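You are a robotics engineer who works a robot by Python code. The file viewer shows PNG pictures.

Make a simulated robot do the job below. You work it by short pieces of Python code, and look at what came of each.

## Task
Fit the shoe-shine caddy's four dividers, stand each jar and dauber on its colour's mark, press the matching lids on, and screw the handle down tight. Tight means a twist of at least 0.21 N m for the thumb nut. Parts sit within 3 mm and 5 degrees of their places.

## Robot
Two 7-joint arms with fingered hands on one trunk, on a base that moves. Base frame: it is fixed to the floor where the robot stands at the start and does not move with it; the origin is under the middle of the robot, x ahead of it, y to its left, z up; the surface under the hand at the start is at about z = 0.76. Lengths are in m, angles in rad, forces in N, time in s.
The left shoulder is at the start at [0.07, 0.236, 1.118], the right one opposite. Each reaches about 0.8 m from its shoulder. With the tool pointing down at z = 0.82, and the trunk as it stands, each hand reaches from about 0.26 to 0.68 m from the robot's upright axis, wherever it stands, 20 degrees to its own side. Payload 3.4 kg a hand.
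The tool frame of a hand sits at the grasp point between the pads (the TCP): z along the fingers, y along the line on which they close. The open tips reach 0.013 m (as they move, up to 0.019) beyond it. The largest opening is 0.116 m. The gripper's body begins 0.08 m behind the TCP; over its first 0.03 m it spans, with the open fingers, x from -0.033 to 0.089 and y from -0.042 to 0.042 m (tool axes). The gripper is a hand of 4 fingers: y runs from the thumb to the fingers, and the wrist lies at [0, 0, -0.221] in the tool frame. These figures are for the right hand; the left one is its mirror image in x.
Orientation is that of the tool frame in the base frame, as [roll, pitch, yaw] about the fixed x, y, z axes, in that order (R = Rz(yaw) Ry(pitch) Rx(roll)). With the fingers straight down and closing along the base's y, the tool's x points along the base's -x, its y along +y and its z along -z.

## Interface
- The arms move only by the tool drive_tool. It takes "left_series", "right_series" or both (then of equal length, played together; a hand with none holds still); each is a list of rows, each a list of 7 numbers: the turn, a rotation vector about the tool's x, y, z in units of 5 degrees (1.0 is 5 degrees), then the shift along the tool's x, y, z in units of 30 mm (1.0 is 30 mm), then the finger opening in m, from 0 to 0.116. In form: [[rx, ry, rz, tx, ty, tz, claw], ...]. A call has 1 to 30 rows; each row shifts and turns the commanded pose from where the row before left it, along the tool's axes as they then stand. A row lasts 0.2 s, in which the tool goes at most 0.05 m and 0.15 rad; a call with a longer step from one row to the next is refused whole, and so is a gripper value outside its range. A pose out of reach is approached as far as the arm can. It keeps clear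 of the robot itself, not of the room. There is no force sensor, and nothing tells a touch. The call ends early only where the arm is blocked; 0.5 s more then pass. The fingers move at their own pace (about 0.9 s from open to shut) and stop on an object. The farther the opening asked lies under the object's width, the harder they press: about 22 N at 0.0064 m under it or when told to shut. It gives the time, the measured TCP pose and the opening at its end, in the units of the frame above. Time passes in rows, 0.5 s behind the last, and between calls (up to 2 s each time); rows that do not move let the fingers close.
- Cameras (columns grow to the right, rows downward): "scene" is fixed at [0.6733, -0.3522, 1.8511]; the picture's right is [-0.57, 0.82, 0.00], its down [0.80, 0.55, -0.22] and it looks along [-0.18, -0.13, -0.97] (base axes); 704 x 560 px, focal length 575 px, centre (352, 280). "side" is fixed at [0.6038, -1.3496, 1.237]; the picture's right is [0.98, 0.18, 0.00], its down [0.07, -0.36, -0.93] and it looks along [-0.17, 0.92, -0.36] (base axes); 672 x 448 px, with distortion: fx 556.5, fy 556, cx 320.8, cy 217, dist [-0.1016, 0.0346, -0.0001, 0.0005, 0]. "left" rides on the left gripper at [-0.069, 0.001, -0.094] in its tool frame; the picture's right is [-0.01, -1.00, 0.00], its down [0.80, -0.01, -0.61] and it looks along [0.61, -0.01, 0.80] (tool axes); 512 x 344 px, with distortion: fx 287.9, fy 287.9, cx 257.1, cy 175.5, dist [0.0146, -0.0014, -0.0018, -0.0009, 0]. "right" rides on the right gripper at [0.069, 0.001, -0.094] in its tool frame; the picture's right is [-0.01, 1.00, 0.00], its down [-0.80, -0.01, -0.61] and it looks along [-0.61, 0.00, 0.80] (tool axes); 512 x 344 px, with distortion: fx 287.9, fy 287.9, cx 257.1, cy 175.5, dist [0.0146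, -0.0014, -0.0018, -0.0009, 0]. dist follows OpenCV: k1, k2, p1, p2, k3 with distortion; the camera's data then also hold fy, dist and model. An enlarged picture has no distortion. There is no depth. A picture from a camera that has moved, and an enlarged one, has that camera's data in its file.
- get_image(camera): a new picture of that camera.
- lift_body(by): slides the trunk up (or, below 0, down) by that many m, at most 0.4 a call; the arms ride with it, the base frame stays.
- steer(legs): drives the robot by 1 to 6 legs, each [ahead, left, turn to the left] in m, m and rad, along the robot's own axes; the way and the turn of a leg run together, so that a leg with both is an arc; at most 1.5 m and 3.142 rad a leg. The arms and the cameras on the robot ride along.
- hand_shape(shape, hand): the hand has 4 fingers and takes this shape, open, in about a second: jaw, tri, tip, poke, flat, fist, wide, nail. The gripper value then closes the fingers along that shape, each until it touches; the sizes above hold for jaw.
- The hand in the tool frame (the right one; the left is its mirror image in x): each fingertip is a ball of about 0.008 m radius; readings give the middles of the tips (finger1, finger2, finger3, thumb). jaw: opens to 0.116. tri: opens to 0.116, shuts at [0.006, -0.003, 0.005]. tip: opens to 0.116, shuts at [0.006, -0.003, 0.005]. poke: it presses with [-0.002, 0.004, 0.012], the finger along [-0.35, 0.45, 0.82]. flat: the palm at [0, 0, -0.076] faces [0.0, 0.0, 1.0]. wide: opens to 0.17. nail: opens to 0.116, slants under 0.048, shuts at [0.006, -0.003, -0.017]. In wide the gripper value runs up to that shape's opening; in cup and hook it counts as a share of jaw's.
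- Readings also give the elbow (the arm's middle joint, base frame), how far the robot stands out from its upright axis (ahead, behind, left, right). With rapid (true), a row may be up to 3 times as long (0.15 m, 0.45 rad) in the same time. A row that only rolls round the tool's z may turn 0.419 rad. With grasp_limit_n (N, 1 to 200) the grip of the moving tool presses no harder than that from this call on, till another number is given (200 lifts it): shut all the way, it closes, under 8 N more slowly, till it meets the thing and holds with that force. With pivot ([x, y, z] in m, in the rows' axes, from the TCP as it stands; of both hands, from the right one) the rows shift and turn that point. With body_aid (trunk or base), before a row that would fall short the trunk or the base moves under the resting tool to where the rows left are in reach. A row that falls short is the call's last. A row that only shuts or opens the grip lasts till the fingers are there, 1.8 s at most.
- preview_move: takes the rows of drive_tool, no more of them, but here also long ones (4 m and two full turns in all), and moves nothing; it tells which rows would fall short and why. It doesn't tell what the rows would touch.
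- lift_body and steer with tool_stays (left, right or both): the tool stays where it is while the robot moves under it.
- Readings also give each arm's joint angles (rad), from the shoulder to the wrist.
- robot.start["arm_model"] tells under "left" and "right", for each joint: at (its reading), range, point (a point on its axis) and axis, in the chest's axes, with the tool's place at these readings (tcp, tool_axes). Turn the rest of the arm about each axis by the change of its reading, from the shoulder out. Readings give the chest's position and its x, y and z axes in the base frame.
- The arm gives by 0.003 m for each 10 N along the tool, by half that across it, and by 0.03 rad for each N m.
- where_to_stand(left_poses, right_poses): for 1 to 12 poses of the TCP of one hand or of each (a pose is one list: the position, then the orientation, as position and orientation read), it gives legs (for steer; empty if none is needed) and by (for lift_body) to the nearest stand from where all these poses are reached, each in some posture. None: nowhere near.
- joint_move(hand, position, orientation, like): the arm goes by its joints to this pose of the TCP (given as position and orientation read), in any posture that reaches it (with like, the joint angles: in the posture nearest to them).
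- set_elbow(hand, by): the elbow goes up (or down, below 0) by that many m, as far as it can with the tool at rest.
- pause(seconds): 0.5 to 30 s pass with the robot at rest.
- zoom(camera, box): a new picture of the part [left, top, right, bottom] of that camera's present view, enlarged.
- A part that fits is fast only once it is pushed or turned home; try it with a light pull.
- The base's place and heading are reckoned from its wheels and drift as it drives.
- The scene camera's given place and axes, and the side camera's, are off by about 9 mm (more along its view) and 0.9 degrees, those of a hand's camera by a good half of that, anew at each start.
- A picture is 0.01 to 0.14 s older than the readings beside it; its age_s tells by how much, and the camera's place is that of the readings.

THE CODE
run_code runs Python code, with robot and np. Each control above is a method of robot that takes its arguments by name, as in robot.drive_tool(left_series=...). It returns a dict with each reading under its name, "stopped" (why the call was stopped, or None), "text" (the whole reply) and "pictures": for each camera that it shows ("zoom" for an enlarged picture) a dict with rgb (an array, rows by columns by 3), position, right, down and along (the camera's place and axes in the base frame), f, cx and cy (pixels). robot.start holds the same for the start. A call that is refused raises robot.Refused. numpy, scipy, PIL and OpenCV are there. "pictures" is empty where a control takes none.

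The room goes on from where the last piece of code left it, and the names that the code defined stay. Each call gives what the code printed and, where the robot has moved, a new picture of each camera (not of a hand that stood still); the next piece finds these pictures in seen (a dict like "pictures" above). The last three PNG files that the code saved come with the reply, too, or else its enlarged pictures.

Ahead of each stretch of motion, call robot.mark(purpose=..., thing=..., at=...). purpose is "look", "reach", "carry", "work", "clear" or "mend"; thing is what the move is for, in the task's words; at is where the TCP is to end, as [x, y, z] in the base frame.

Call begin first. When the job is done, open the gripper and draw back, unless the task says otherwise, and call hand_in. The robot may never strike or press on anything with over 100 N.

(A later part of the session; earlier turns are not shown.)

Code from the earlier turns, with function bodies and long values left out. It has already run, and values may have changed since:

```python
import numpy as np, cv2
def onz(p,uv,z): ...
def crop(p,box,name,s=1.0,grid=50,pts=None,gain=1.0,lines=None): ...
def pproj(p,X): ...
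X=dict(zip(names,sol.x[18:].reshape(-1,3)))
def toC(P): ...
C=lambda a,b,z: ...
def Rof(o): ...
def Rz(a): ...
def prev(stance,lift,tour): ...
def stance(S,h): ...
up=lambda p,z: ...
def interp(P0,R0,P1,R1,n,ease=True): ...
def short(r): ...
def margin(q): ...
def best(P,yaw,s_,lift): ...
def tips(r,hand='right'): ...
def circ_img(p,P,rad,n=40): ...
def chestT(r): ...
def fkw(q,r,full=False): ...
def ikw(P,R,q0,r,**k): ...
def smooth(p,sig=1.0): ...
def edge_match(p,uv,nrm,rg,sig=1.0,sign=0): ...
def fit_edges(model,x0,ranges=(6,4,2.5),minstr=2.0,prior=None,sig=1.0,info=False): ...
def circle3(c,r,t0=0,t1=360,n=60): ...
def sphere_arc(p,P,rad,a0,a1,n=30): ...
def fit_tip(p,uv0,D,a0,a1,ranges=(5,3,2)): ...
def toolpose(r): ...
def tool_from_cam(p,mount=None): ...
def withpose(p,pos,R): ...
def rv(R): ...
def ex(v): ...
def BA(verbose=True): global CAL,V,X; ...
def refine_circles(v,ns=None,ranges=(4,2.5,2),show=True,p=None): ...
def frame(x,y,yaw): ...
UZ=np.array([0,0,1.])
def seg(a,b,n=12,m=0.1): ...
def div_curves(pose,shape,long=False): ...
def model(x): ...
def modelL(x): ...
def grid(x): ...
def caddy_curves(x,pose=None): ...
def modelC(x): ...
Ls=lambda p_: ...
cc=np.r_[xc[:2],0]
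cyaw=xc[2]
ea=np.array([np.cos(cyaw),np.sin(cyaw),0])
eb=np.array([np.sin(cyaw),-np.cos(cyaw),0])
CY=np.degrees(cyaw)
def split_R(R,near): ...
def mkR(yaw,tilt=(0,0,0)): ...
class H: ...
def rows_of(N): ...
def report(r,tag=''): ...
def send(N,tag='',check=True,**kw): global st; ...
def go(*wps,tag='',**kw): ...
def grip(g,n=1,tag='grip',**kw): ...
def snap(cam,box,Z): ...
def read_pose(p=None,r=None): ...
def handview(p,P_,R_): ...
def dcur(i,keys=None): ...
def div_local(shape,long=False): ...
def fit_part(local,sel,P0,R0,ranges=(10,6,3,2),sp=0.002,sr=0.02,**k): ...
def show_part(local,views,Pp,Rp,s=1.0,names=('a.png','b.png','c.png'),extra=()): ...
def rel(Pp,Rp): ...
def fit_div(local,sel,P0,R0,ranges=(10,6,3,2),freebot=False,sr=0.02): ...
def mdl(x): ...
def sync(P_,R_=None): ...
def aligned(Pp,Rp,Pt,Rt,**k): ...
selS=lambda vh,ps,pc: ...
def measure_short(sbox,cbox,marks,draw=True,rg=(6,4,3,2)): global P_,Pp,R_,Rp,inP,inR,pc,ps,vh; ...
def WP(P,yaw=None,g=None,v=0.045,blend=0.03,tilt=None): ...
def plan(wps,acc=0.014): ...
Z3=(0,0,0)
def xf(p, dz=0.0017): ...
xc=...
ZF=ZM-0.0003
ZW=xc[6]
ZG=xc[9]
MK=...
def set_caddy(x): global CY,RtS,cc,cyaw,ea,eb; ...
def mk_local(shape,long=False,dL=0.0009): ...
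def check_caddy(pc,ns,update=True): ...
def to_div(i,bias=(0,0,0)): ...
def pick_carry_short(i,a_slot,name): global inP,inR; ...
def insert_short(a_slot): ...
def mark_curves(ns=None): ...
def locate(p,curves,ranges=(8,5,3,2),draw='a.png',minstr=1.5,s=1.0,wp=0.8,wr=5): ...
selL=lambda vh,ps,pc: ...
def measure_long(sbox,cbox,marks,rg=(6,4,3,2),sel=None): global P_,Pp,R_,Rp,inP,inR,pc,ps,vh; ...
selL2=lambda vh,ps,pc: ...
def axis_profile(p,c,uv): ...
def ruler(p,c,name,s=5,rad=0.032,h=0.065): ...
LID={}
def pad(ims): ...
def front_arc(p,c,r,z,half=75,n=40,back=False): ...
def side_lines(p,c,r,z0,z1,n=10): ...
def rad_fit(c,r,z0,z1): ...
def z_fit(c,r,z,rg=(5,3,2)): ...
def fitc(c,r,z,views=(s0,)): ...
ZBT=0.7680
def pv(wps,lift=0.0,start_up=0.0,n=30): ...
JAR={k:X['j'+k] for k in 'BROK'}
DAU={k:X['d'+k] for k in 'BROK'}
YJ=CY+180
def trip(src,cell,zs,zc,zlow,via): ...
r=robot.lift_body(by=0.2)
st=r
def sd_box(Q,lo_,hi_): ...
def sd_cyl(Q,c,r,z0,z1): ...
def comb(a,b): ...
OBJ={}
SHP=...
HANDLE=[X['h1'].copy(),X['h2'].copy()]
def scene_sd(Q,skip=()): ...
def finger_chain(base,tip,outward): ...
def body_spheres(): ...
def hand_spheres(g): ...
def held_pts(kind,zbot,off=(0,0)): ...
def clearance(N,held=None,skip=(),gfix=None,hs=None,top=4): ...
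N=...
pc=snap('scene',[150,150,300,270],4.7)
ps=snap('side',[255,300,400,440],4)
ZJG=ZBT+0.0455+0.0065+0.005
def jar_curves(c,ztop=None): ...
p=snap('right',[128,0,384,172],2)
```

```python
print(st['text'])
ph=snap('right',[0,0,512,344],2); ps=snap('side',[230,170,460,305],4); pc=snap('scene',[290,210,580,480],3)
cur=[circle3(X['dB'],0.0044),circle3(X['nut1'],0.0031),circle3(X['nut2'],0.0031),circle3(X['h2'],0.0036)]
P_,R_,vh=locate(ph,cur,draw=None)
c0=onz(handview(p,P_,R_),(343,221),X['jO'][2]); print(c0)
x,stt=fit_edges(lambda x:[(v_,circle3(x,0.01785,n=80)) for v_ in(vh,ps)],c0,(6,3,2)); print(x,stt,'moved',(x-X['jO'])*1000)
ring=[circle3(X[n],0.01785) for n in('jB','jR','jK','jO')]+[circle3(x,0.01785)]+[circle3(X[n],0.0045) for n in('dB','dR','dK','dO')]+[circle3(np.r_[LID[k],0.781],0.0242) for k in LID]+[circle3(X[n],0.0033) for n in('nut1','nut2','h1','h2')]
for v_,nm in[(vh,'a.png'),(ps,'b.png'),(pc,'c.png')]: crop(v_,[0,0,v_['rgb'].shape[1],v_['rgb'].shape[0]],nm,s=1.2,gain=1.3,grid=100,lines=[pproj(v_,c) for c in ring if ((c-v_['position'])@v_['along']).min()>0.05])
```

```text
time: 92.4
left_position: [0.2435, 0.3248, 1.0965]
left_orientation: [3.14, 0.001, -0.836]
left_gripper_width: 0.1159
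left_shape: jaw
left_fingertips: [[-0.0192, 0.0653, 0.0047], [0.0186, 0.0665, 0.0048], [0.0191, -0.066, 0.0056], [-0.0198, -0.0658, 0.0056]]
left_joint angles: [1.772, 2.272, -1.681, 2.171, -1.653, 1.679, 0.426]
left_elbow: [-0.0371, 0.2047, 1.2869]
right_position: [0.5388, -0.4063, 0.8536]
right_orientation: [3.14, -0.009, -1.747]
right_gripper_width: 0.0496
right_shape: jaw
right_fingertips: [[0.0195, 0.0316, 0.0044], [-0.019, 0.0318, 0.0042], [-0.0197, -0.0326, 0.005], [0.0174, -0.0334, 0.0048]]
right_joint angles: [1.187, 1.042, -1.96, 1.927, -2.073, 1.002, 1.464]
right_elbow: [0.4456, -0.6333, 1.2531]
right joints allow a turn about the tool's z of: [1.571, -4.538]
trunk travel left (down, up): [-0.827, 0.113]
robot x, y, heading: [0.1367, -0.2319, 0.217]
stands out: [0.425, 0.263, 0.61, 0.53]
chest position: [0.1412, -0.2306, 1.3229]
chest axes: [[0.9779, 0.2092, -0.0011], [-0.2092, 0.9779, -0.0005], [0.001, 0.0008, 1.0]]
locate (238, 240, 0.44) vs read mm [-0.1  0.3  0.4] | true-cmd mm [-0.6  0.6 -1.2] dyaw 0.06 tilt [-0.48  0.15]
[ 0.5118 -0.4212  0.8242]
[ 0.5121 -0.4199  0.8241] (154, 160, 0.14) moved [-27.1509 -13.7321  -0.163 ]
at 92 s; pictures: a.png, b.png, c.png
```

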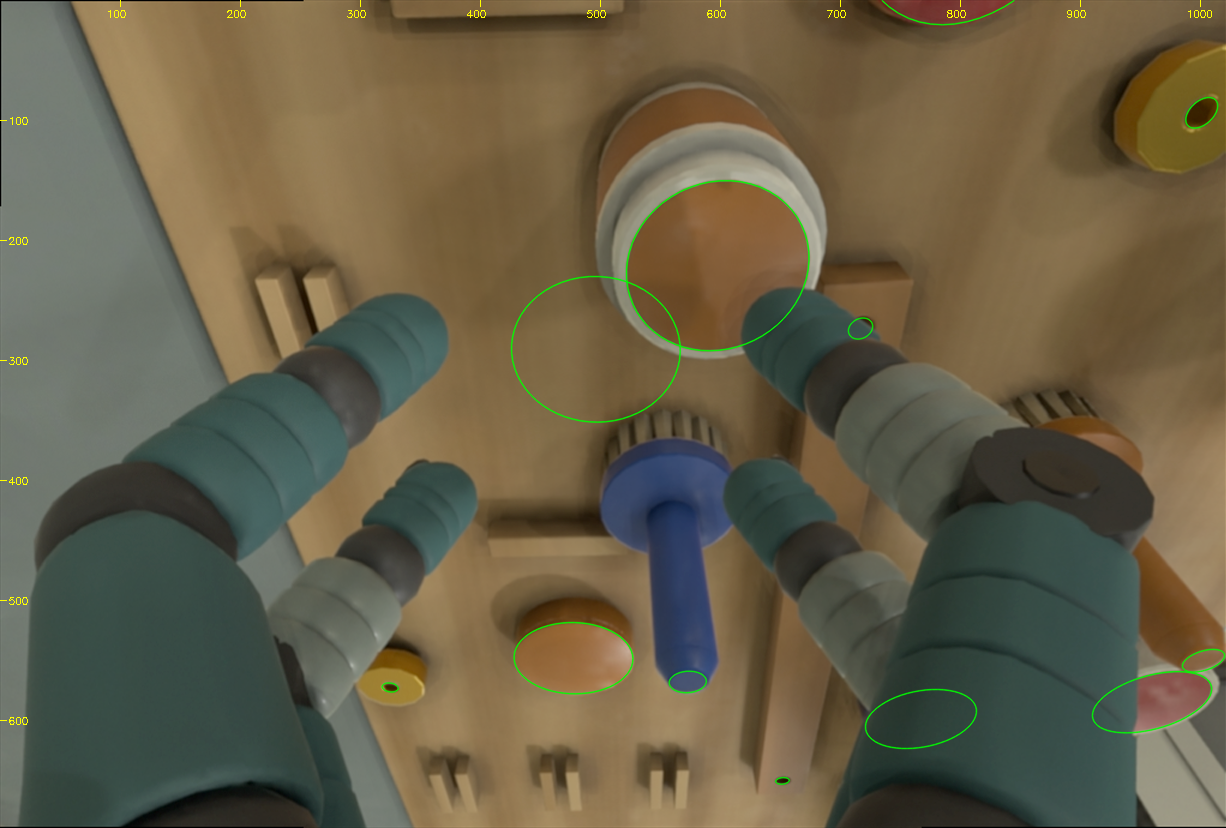

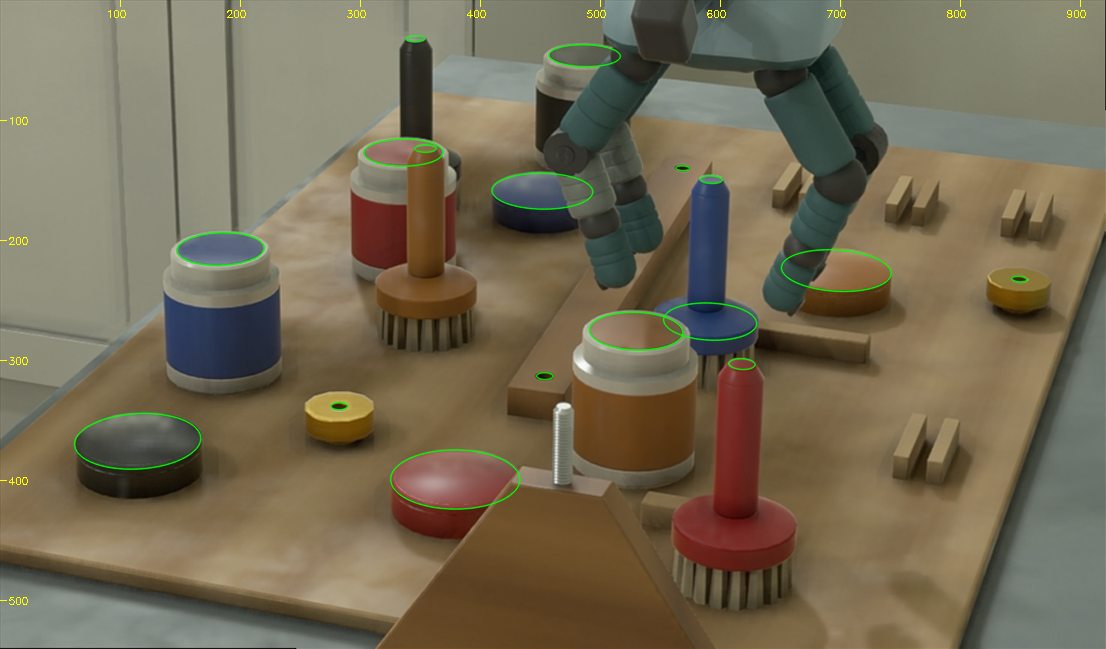

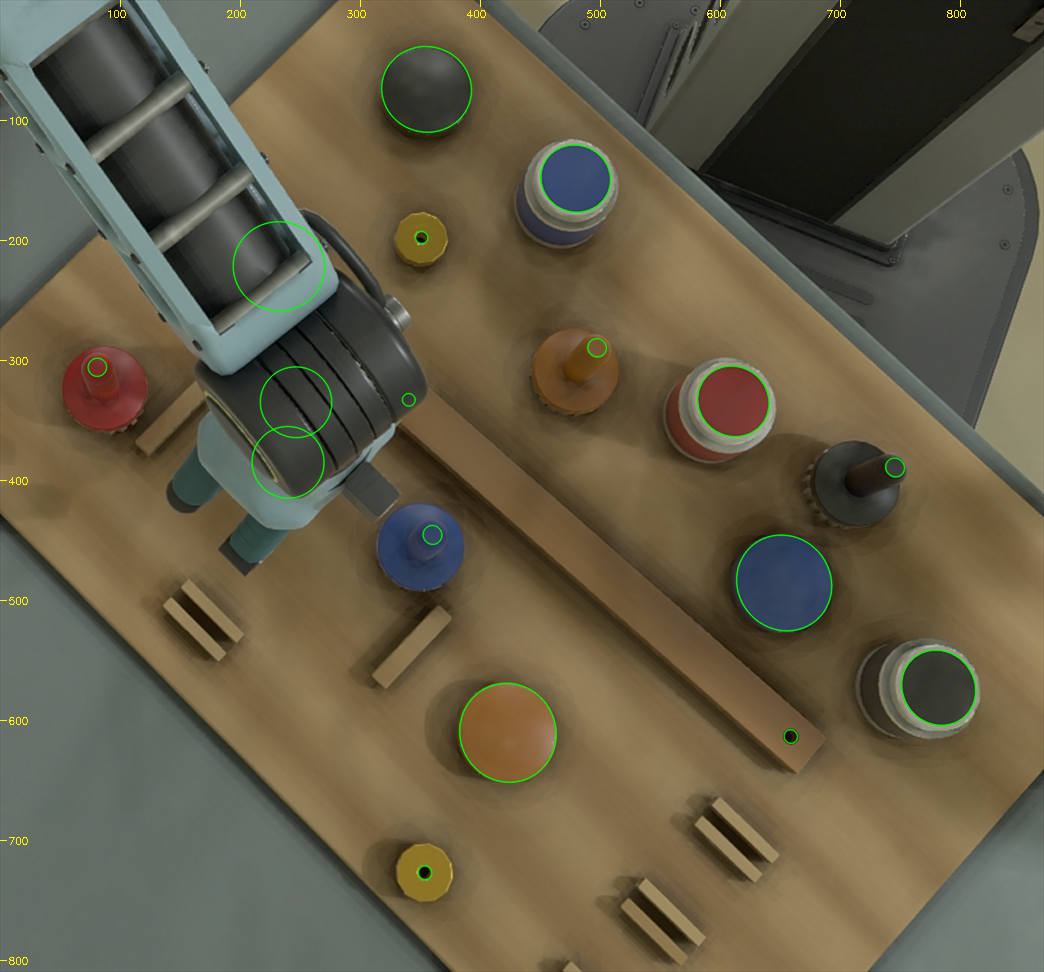

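```python
JAR['O']=x.copy(); OBJ['jO']=np.r_[x[:2],ZBT]; sync(P_)
robot.mark(purpose='reach',thing='brown jar',at=[float(JAR['O'][0]),float(JAR['O'][1]),ZJG])
N=plan([WP(up(JAR['O'],0.848),v=0.02,blend=0.008),WP(up(JAR['O'],ZJG),g=0.046,v=0.012)]); clearance(N); send(N,'down')
def find_circle(v,c0,r,ranges=(8,5,3,2),fixz=True,sign=0,arc=None):
    mk=lambda x:circle3([x[0],x[1],c0[2] if fixz else x[2]],r,*(arc or (0,360)),n=80)
    x,stt=fit_edges(lambda x:[(v,mk(x),sign)],c0,ranges,prior=lambda x:[(x[2]-c0[2])/0.002]); return np.r_[x[:2],c0[2] if fixz else x[2]],stt
p=snap('right',[128,60,384,232],2); P_,R_=read_pose(p); v=handview(p,P_,R_)
c,stt=find_circle(v,JAR['O'],0.01785,fixz=False); print(c,stt,'jar top in tool mm',R_.T@(c-P_)*1000)
crop(v,[0,0,512,344],'a.png',s=1.8,lines=[pproj(v,circle3(c,0.01785))],gain=1.3)
```

```text
clearance mm: hand-jO 6.1 (z 0.825), hand-handle 31.3 (z 0.825), hand-lR 36.8 (z 0.825), hand-dR 42.4 (z 0.825)
down t=93.8 stopped None read-cmd mm [-1.4 -2.5 -0.2] dyaw 0.09 tilt [-0.48  0.24] w 0.0458 q [1.15, 1.063, -2.037, 1.939, -2.168, 0.925, 1.524]
[ 0.5102 -0.424   0.8289] (60, 80, 0.48) jar top in tool mm [ 2.0892  0.819  -3.2964]
at 94 s; pictures: scene, right, side, a.png
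```

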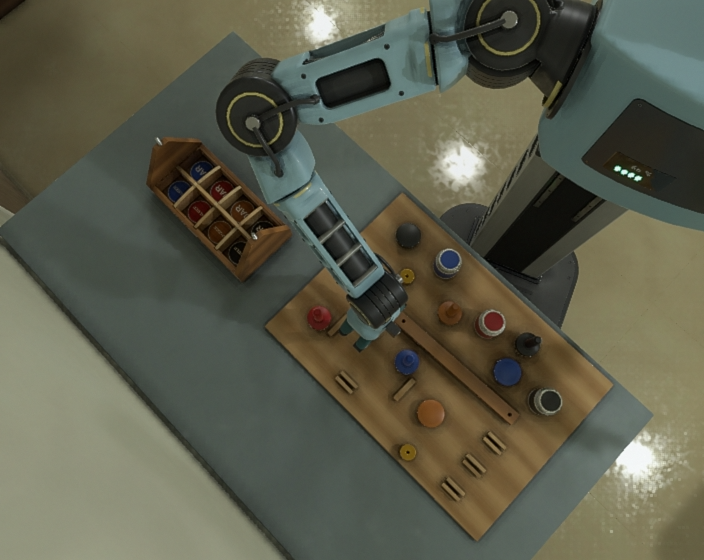

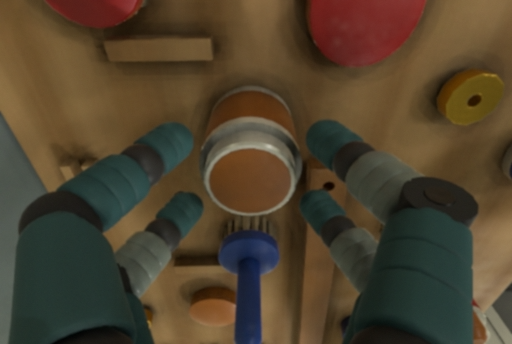

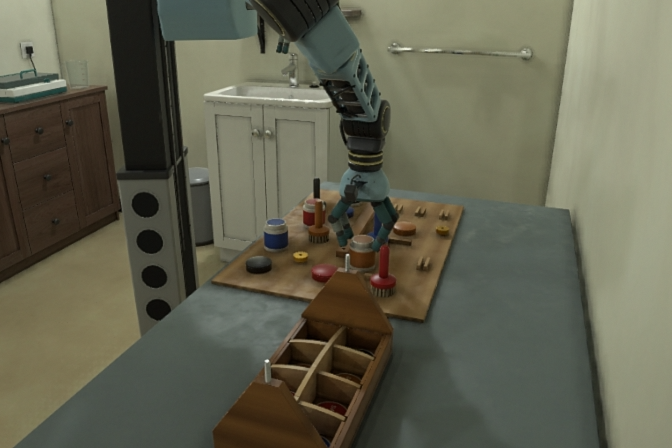

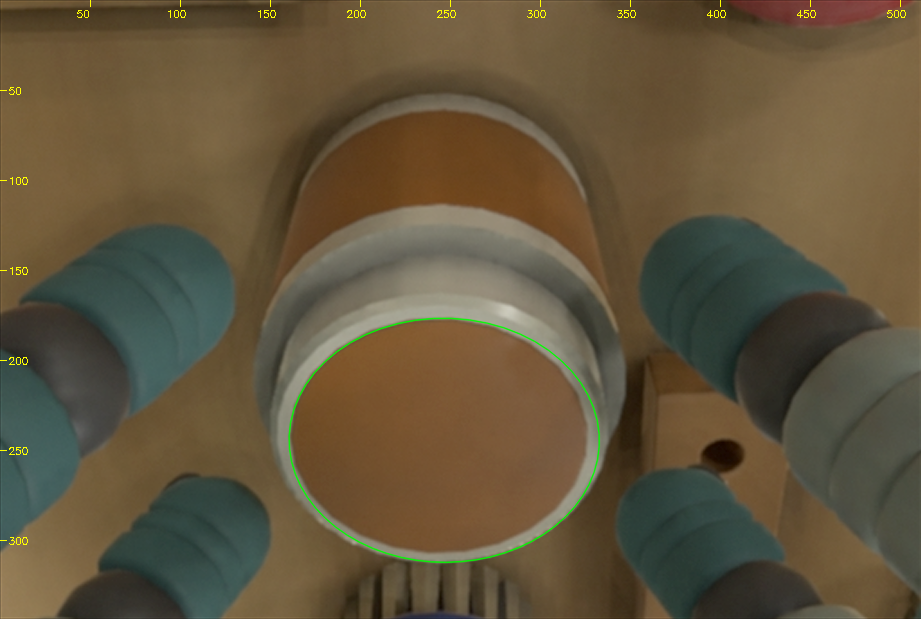

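```python
c,stt=find_circle(v,JAR['O'],0.01785,sign=-1); print(c,stt,'jar top in tool mm',R_.T@(c-P_)*1000)
r=grip(0.0,tag='close',grasp_limit_n=16); print(r['right_fingertips'])
p=snap('right',[128,60,384,232],2); P_,R_=read_pose(p); v=handview(p,P_,R_)
c,stt=find_circle(v,JAR['O'],0.01785,sign=-1,ranges=(12,6,3,2)); print(c,stt,'jar top in tool mm',R_.T@(c-P_)*1000)
crop(v,[0,0,512,344],'a.png',s=1.8,lines=[pproj(v,circle3(c,0.01785))],gain=1.3)
ps=snap('side',[305,200,417,275],6); crop(ps,[0,0,680,450],'b.png',s=1.4,gain=1.4)
```

```text
[ 0.5115 -0.4212  0.8241] (80, 80, 0.13) jar top in tool mm [-0.9076  0.0784  1.4707]
close t=95.7 stopped None read-cmd mm [-1.3 -2.4 -0.2] dyaw 0.09 tilt [-0.49  0.18] w 0.0226 q [1.15, 1.063, -2.037, 1.939, -2.169, 0.925, 1.525]
[[0.0194, 0.0175, 0.0046], [-0.0195, 0.0183, 0.0035], [-0.0193, -0.0191, 0.0037], [0.019, -0.0171, 0.0032]]
[ 0.5115 -0.4212  0.8241] (80, 80, 0.16) jar top in tool mm [-0.752   0.1272  1.4486]
at 96 s; pictures: scene, right, side, a.png, b.png
```

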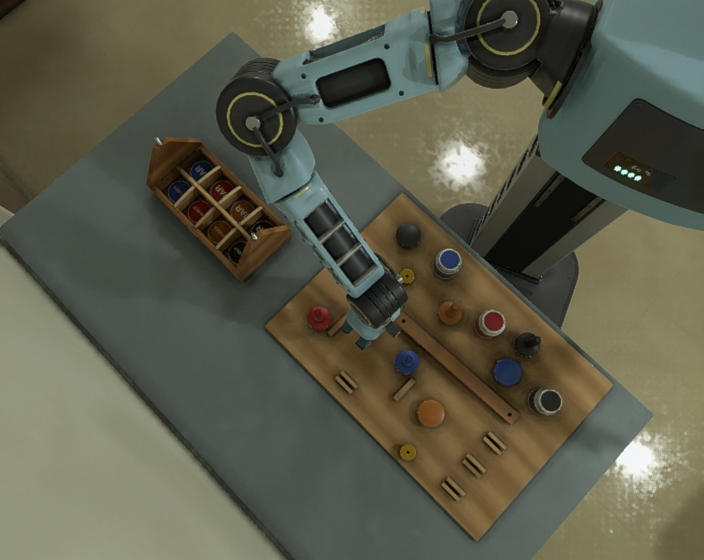

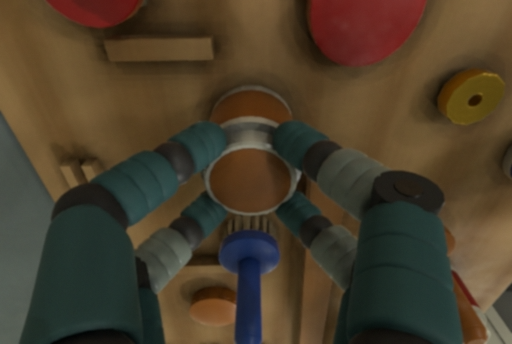

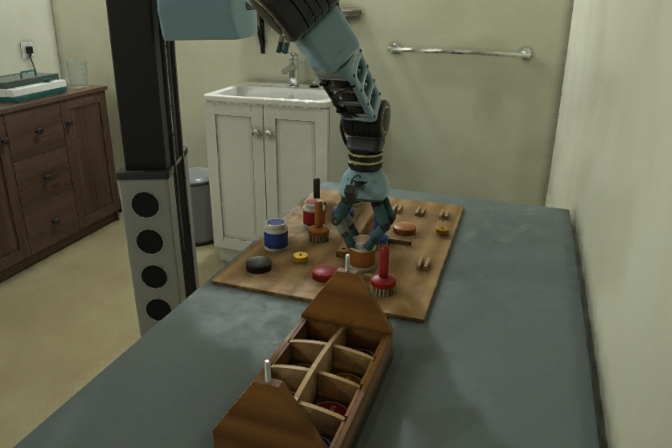

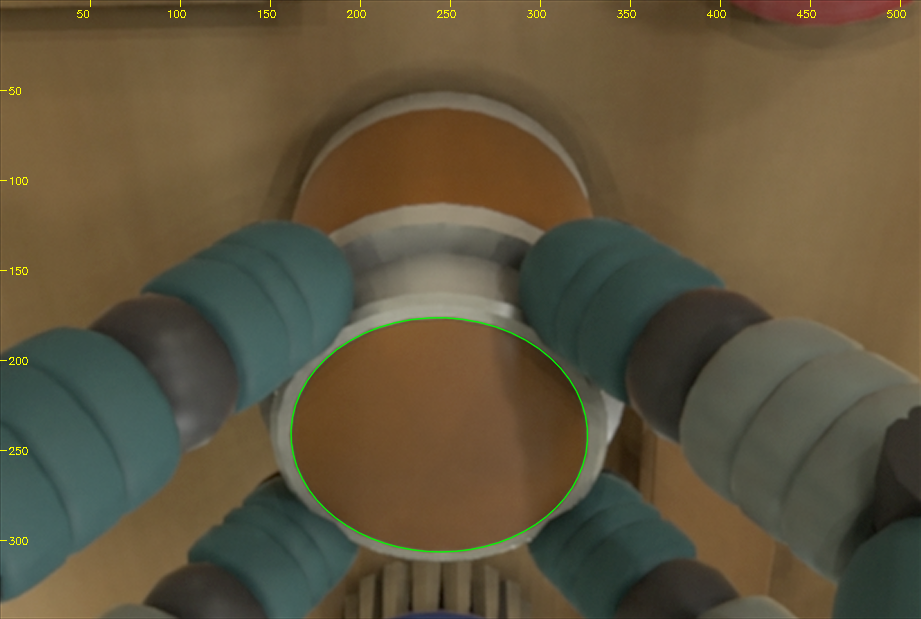

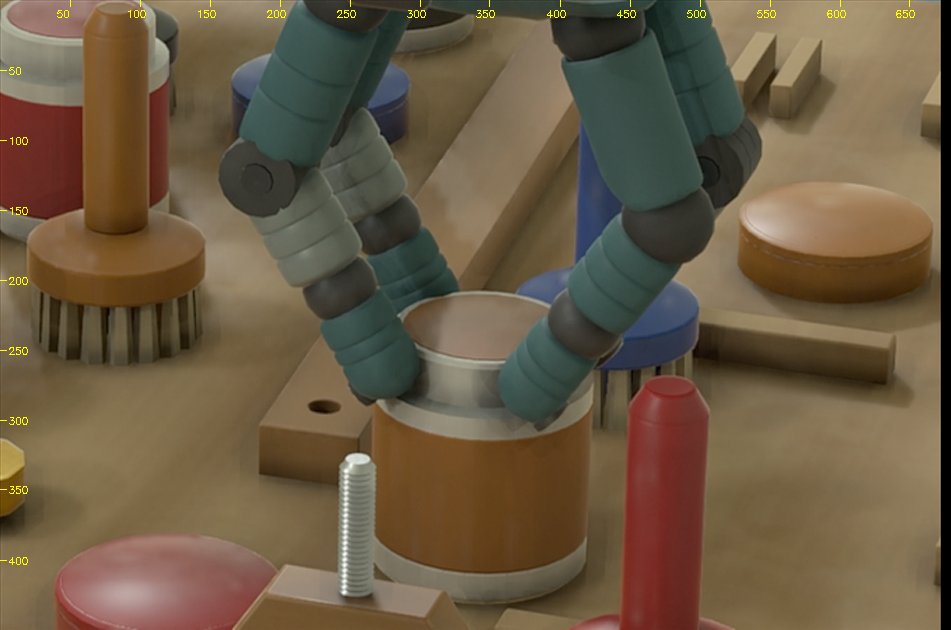

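```python
def held_circle(cin,r,sign=-1,box=(128,60,384,232),ranges=(10,6,3,2),draw=None):
    """centre of a held part's top circle in the tool frame"""
    p=snap('right',list(box),2); I3=np.eye(3); v=handview(p,np.zeros(3),I3); t=np.linspace(0,2*np.pi,80)
    mk=lambda x:np.array(x)+r*np.c_[np.cos(t),-np.sin(t),0*t]
    x,stt=fit_edges(lambda x:[(v,mk(x),sign)],cin,ranges,prior=lambda x:[(x[2]-cin[2])/0.0005]); print('in tool mm',np.round(x*1000,1),stt)
    if draw: crop(v,[0,0,512,344],draw,s=1.8,lines=[pproj(v,mk(x))],gain=1.3)
    return x,stt
def carry_jar(k,name,via,zl=0.925):
    global cin
    tgt=C(*MK['j'+k],0.879)
    robot.mark(purpose='carry',thing=name,at=[float(tgt[0]),float(tgt[1]),0.828])
    go(WP(H.P+[0,0,0.02],v=0.012),tag='lift')
    cin,stt=held_circle(np.array([0,0,0.001]),0.01785)
    assert stt[0]>60 and stt[2]<0.5 and np.abs(cin).max()<0.004,'jar not held'
    N=plan([WP(up(H.P,zl),blend=0.03),WP(via,blend=0.1),WP(up(tgt,0.98),YJ,blend=0.04),WP(tgt,v=0.03)])
    m=clearance(N,held_pts('j',0.0572),skip=('j'+k,),gfix=0.022); assert m>0.001
    send(N,'carry')
carry_jar('O','brown jar',[0.52,-0.56,0.98],0.94)
def caddy_edges(keys):
    c=caddy_curves(np.r_[cc[:2],cyaw,xc[3:]]); return [c[k] for k in c if keys(k)]
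ph=snap('right',[0,0,512,344],2); ps=snap('side',[255,300,400,440],4); pc=snap('scene',[175,165,292,258],6)
P_,R_,vh=locate(ph,mark_curves(['dO','jO','dR','jR'])+caddy_edges(lambda k:k[0]=='out' and k[2] in(1,2)),draw='a.png')
cin,_=held_circle(cin,0.01785); top=P_+R_@cin; print('jar top',toC(top))
cs_=[circle3(top,0.01785),circle3(top-UZ*0.056,0.0238)]
crop(ps,[0,0,680,570],'b.png',s=1.4,gain=1.5,lines=[pproj(ps,c) for c in cs_]); crop(pc,[0,0,700,560],'c.png',s=1.4,gain=1.5,lines=[pproj(pc,c) for c in cs_])
```

```text
lift t=96.7 stopped None read-cmd mm [-0.1 -1.   0.1] dyaw -0.02 tilt [-0.38  0.16] w 0.0227 q [1.182, 1.108, -2.021, 2.005, -2.15, 0.97, 1.513]
in tool mm [-0.7 -0.   1.3] (80, 80, 0.17)
clearance mm: held-longdiv 8.4 (z 0.879), held-stud 14.1 (z 0.980), held-shortdiv 16.5 (z 0.879), held-handle 22.3 (z 0.849)
carry t=101.2 stopped None read-cmd mm [ 0.6 -1.9  0.2] dyaw -0.02 tilt [-0.38  0.16] w 0.0224 q [1.426, 1.885, -2.192, 1.649, -1.593, 0.813, 0.15]
locate (266, 536, 0.39) vs read mm [-0.9 -0.3  0.7] | true-cmd mm [-0.7 -2.7  1.1] dyaw 0.01 tilt [-0.39  0.14]
in tool mm [-0.8 -0.2  1.4] (80, 80, 0.17)
jar top [ 0.028  -0.0299  0.8787]
at 101 s; pictures: scene, right, side, a.png, b.png, c.png
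```

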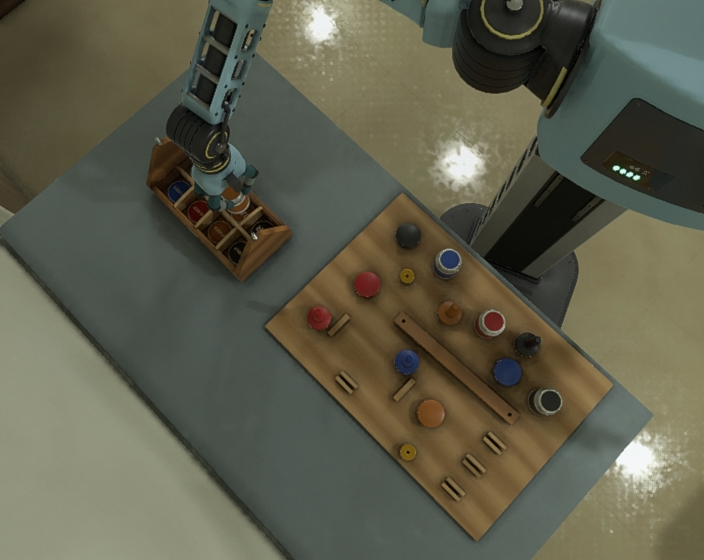

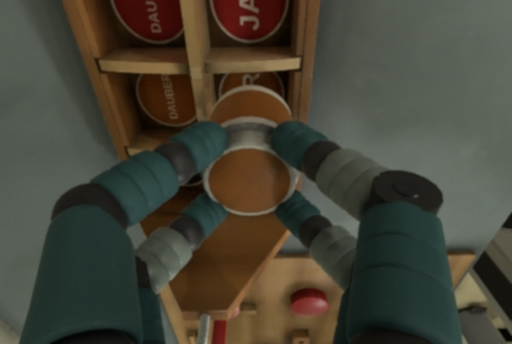

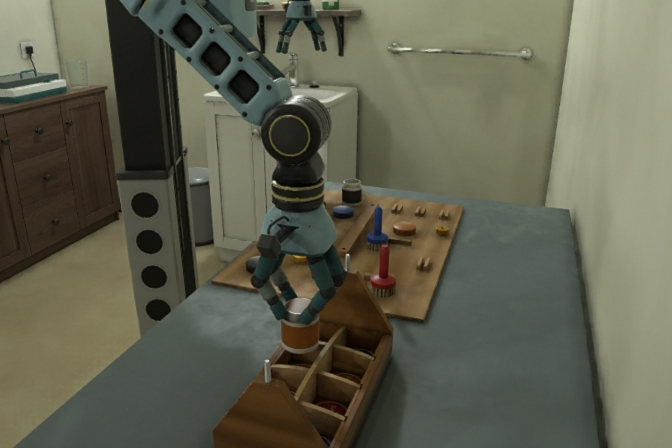

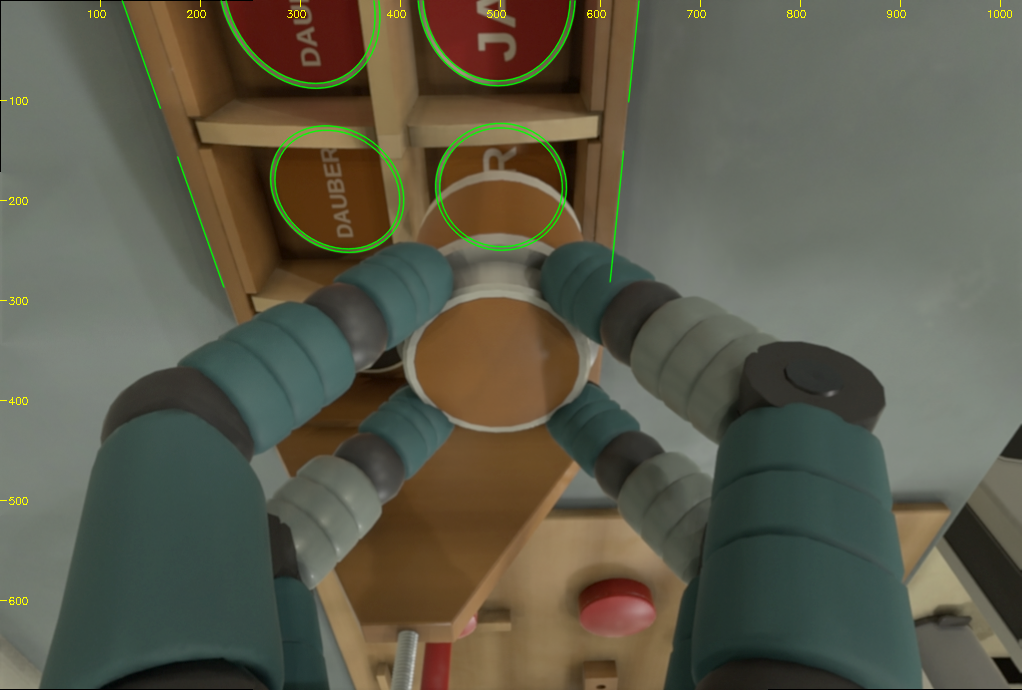

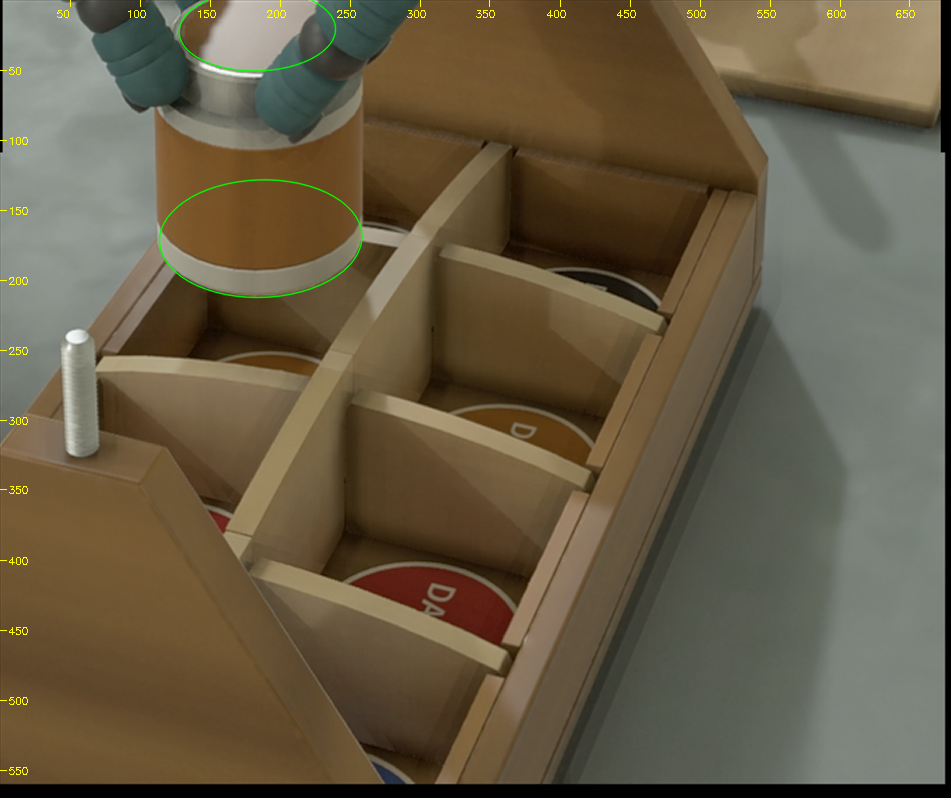

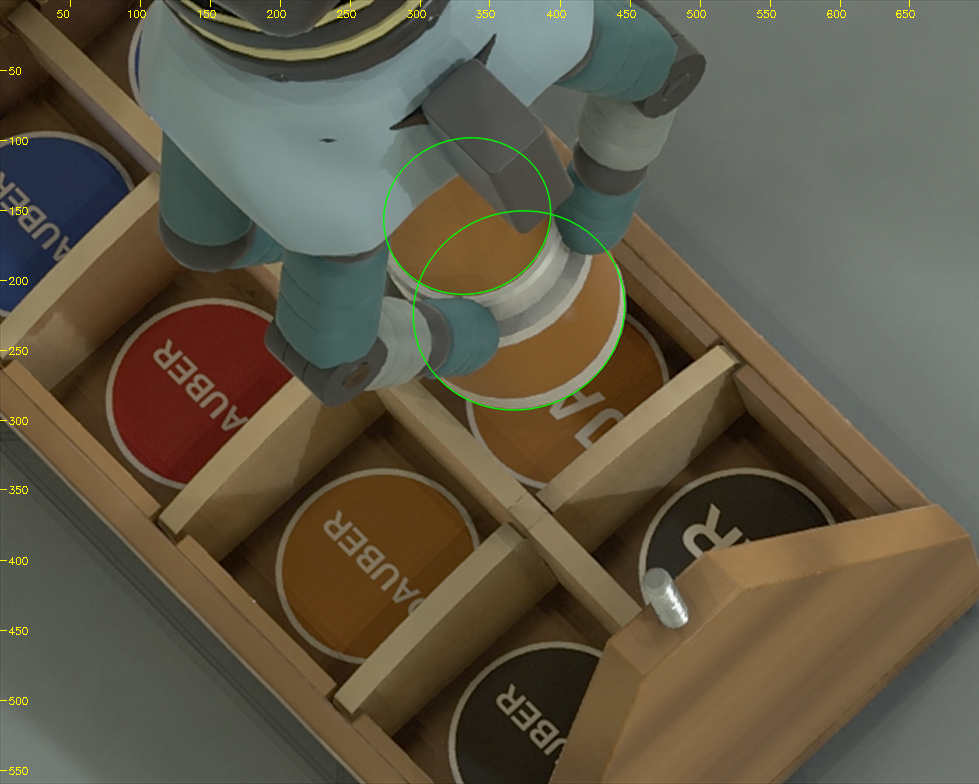

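```python
def set_jar(k,top,da=0.0):
    sync(P_); T=C(MK['j'+k][0]+da,MK['j'+k][1],ZF+0.056-0.0008); dP=T-top
    N=plan([WP(H.P+[dP[0],dP[1],-0.005],v=0.008,blend=0.002),WP(H.P+dP+[0,0,0.006],v=0.018,blend=0.001),WP(H.P+dP,v=0.005)])
    clearance(N,held_pts('j',0.056+cin[2],cin[:2]),skip=('j'+k,),gfix=0.021); send(N,'set')
def jar_in_caddy(k,views):
    c0=C(*MK['j'+k],ZF+0.056)
    x,stt=fit_edges(lambda x:[(v_,circle3(x,0.01785,n=80),-1) for v_ in views],c0,(8,5,3,2),prior=lambda x:[(x[2]-c0[2])/0.0003]); print('jar',k,'off mark mm',np.round((toC(x)-toC(c0))*1000,1),stt); return x
set_jar('O',top)
ph=snap('right',[0,0,512,344],2); P_,R_,vh=locate(ph,mark_curves(['dO','dR','jR'])+caddy_edges(lambda k:k[0]=='out' and k[2] in(1,2)),draw='a.png')
cin,_=held_circle(cin,0.01785); print('jar top',toC(P_+R_@cin))
```

```text
clearance mm: held-shortdiv 3.2 (z 0.837), held-longdiv 3.2 (z 0.871), held-wall 3.2 (z 0.855), hand-longdiv 3.6 (z 0.828)
set t=102.7 stopped None read-cmd mm [1.7 2.8 1. ] dyaw -0.02 tilt [-0.39  0.1 ] w 0.0225 q [1.244, 1.653, -2.272, 1.492, -1.407, 0.555, 0.131]
locate (179, 416, 0.43) vs read mm [-0.7 -0.1  0.2] | true-cmd mm [1.  1.9 1.3] dyaw -0.02 tilt [-0.4   0.04]
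in tool mm [-0.8 -0.2  1.3] (80, 80, 0.21)
jar top [ 0.032  -0.0295  0.8275]
at 103 s; pictures: scene, right, side, a.png
```

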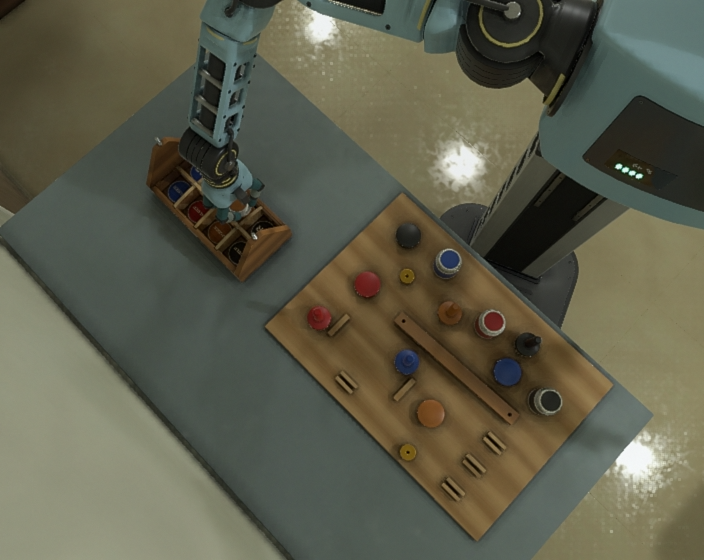

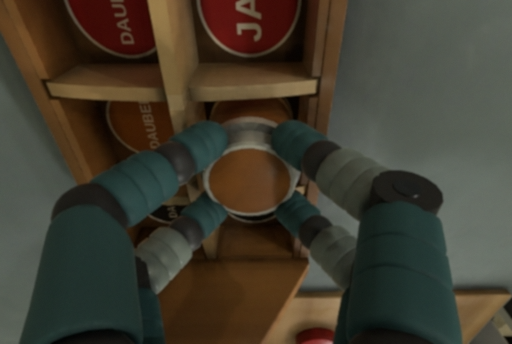

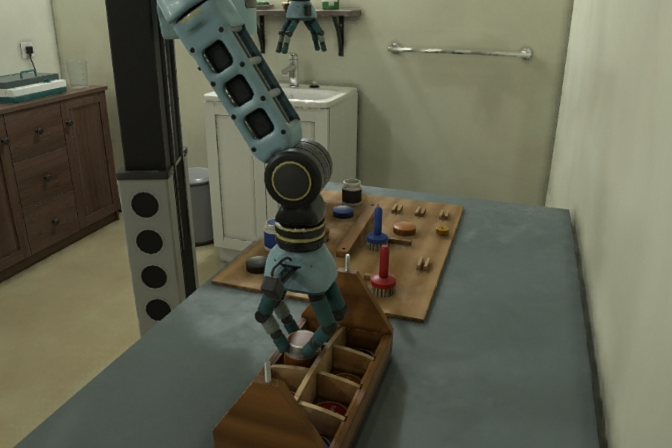

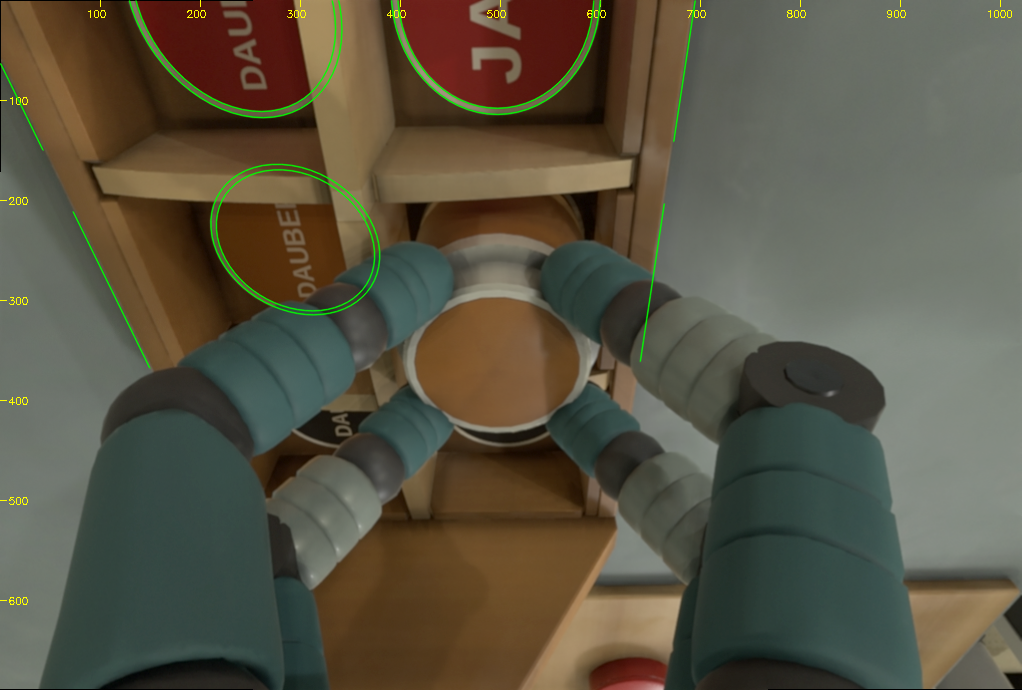

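```python
def loc_caddy(marks,edges=(1,2),draw=None):
    global P_,R_,vh
    ph=snap('right',[0,0,512,344],2); P_,R_,vh=locate(ph,mark_curves(marks)+caddy_edges(lambda k:k[0]=='out' and k[2] in edges),draw=draw)
top=P_+R_@cin; dP=C(*MK['jO'],0)-up(top,0); dP[2]=0
go(WP(H.P+dP+[0,0,0.0005],v=0.003,blend=0),WP(H.P+dP-[0,0,0.0005],v=0.003),tag='trim')
loc_caddy(['dO','dR','jR']); cin,_=held_circle(cin,0.01785); print('jar top',toC(P_+R_@cin))
```

```text
trim t=103.2 stopped None read-cmd mm [2.3 4.6 1.5] dyaw 0.09 tilt [-0.41 -0.02] w 0.0225 q [1.244, 1.656, -2.272, 1.494, -1.403, 0.552, 0.124]
locate (178, 416, 0.41) vs read mm [-0.8 -0.1  0.3] | true-cmd mm [1.4 3.7 1.9] dyaw 0.06 tilt [-0.38 -0.06]
in tool mm [-0.8 -0.2  1.3] (80, 80, 0.21)
jar top [ 0.0318 -0.0298  0.8276]
at 103 s; pictures: scene, side, 512_zoom.png, 513_zoom.png, 514_zoom.png
```

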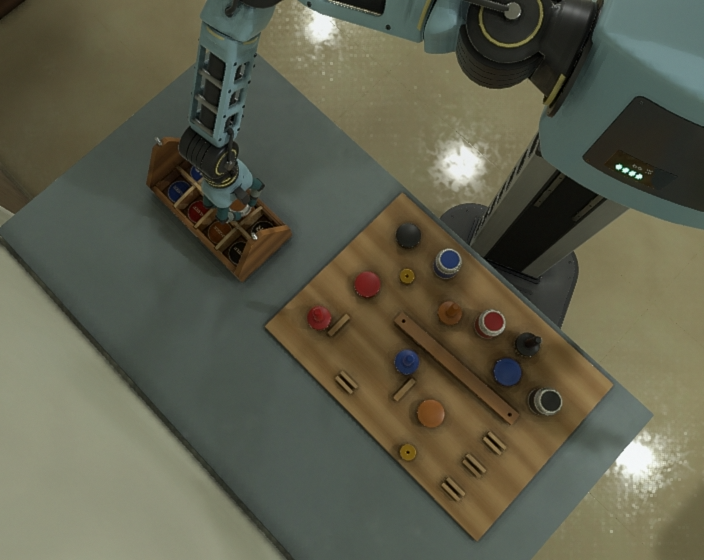

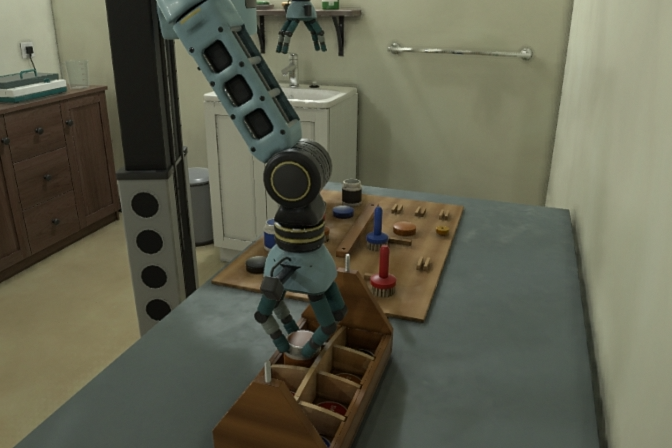

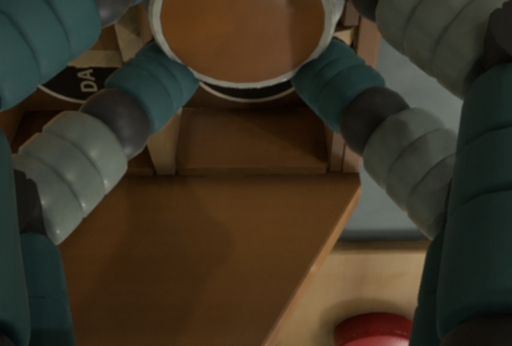

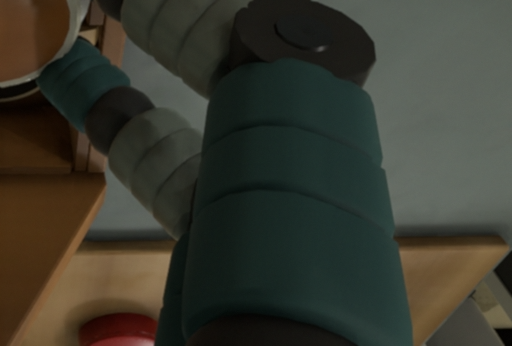

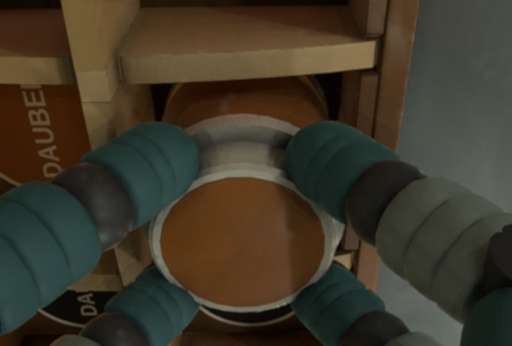

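```python
ZJT=0.8275
go(WP(H.P+[0,0,0.003]+ea*0.0008,v=0.003),tag='unload')
loc_caddy(['dO','dR','jR']); top=P_+R_@cin; print('jar top',toC(top))
dP=C(*MK['jO'],ZJT-0.0003)-top; print(dP)
if np.linalg.norm(dP[:2])>0.0008: go(WP(H.P+up(dP,0),v=0.003,blend=0),WP(H.P+dP,v=0.003),tag='set')
else: go(WP(H.P+[0,0,dP[2]],v=0.003),tag='set')
loc_caddy(['dO','dR','jR'],draw='a.png'); top=P_+R_@cin; print('jar top',toC(top))
```

```text
unload t=104.1 stopped None read-cmd mm [ 0.2  2.1 -0.2] dyaw 0.03 tilt [-0.41  0.28] w 0.0225 q [1.244, 1.663, -2.265, 1.499, -1.414, 0.562, 0.129]
locate (191, 416, 0.47) vs read mm [-0.3  0.5  0. ] | true-cmd mm [0.8 1.8 0.3] dyaw 0.00 tilt [-0.38  0.19]
jar top [ 0.0307 -0.0301  0.829 ]
[-0.     -0.0007 -0.0018]
set t=104.6 stopped None read-cmd mm [0.7 2.1 0.4] dyaw 0.09 tilt [-0.32  0.15] w 0.0225 q [1.243, 1.656, -2.271, 1.492, -1.403, 0.555, 0.122]
locate (174, 416, 0.36) vs read mm [-0.3  1.2  0.2] | true-cmd mm [0.8 2.2 0.6] dyaw 0.01 tilt [-0.36  0.11]
jar top [ 0.031  -0.0302  0.8275]
at 105 s; pictures: scene, side, a.png
```

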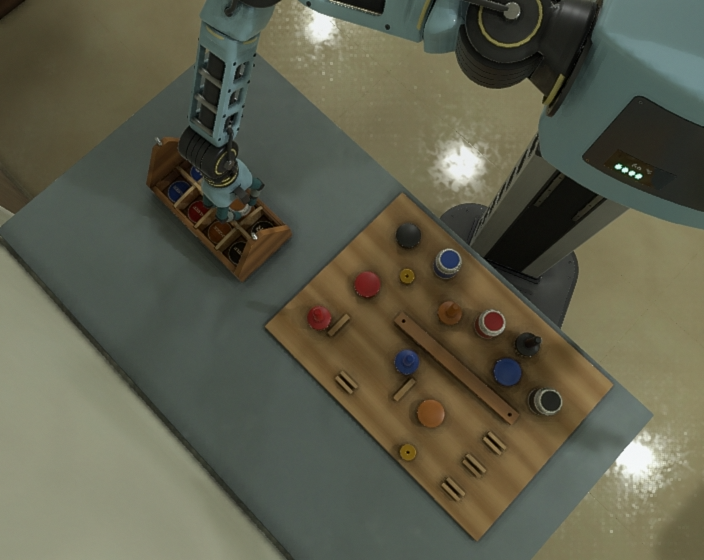

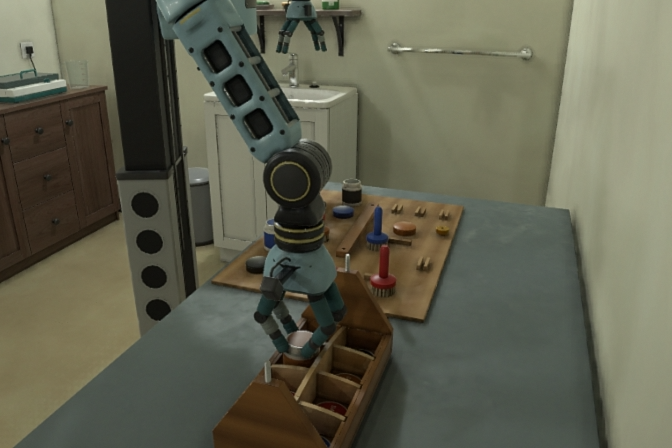

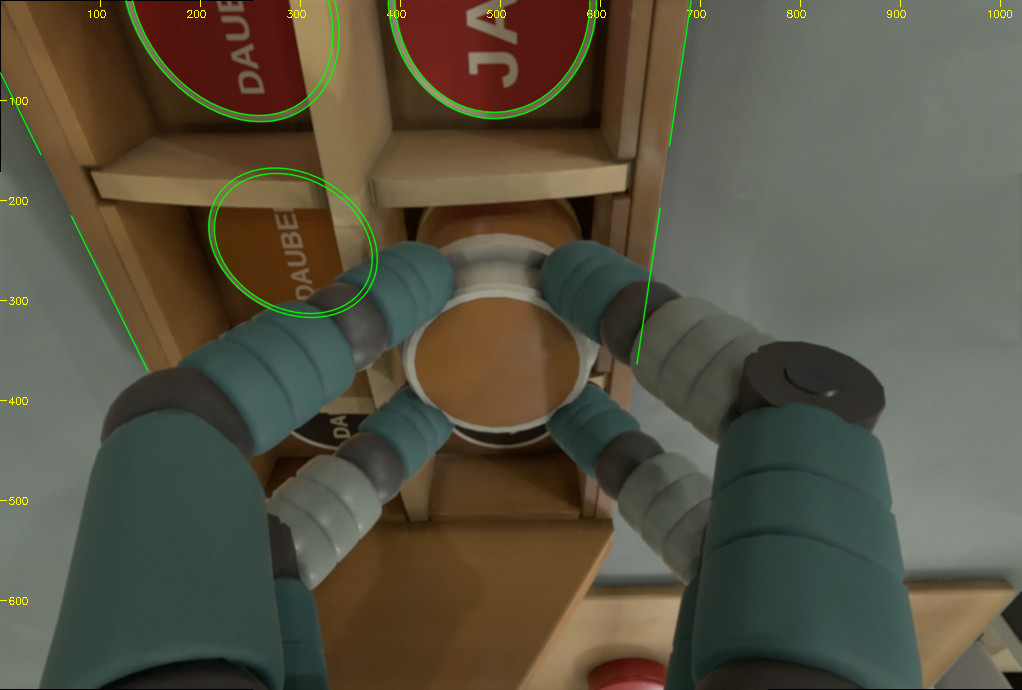

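```python
NAME=dict(B='blue',R='red',O='brown',K='black')
def release_jar(k):
    OBJ['j'+k]=up(top,ZF)
    robot.mark(purpose='clear',thing=NAME[k]+' jar',at=[float(H.P[0]),float(H.P[1]),0.95])
    grip(0.031,tag='open'); H.P=H.P+up(P_-H.P,0)
def to_jar(k,via,zl=0.90,zup=0.955):
    robot.mark(purpose='reach',thing=NAME[k]+' jar',at=[float(JAR[k][0]),float(JAR[k][1]),ZJG])
    N=plan([WP(up(H.P,0.85),v=0.02,blend=0.005),WP(up(H.P,zup),blend=0.03,tilt=Z3),WP(via,YJ,0.04,blend=0.1),WP(up(JAR[k],zl),g=0.05,blend=0.03),WP(up(JAR[k],0.852),v=0.025)])
    clearance(N); send(N,'pre j'+k)
def see_jar(k):
    """jar's top centre and the hand, both in the frame of the readings"""
    global P_,R_
    p=snap('right',[128,20,384,192],2); P_,R_=read_pose(p); v=handview(p,P_,R_)
    c,stt=find_circle(v,JAR[k],0.01785,sign=-1,ranges=(12,6,3,2)); print('jar seen vs known mm',np.round((c-JAR[k])*1000,1),stt)
    crop(v,[0,0,512,344],'a.png',s=1.6,lines=[pproj(v,circle3(c,0.01785))],gain=1.3); return c,stt
release_jar('O'); to_jar('R',[0.50,-0.48,0.955])
pc=snap('scene',[175,165,292,258],6); jar_in_caddy('O',[pc])
c,stt=see_jar('R')
```

```text
open t=105.8 stopped None read-cmd mm [ 1.2  2.5 -1.7] dyaw -0.08 tilt [-0.31  0.21] w 0.0309 q [1.239, 1.653, -2.272, 1.492, -1.405, 0.552, 0.129]
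clearance mm: hand-jO 1.1 (z 0.832), hand-longdiv 5.0 (z 0.832), hand-shortdiv 13.8 (z 0.832), hand-wall 20.5 (z 0.832)
pre jR t=111.4 stopped None read-cmd mm [ 0.2 -0.9 -3. ] dyaw -0.02 tilt [-0.16  0.06] w 0.0485 q [0.89, 0.541, -1.859, 2.049, -2.407, 1.347, 2.089]
jar O off mark mm [ 1.1 -0.5 -0. ] (80, 80, 0.11)
jar seen vs known mm [ 0.9 -1.1  0. ] (80, 80, 0.23)
at 111 s; pictures: scene, right, side, a.png
```

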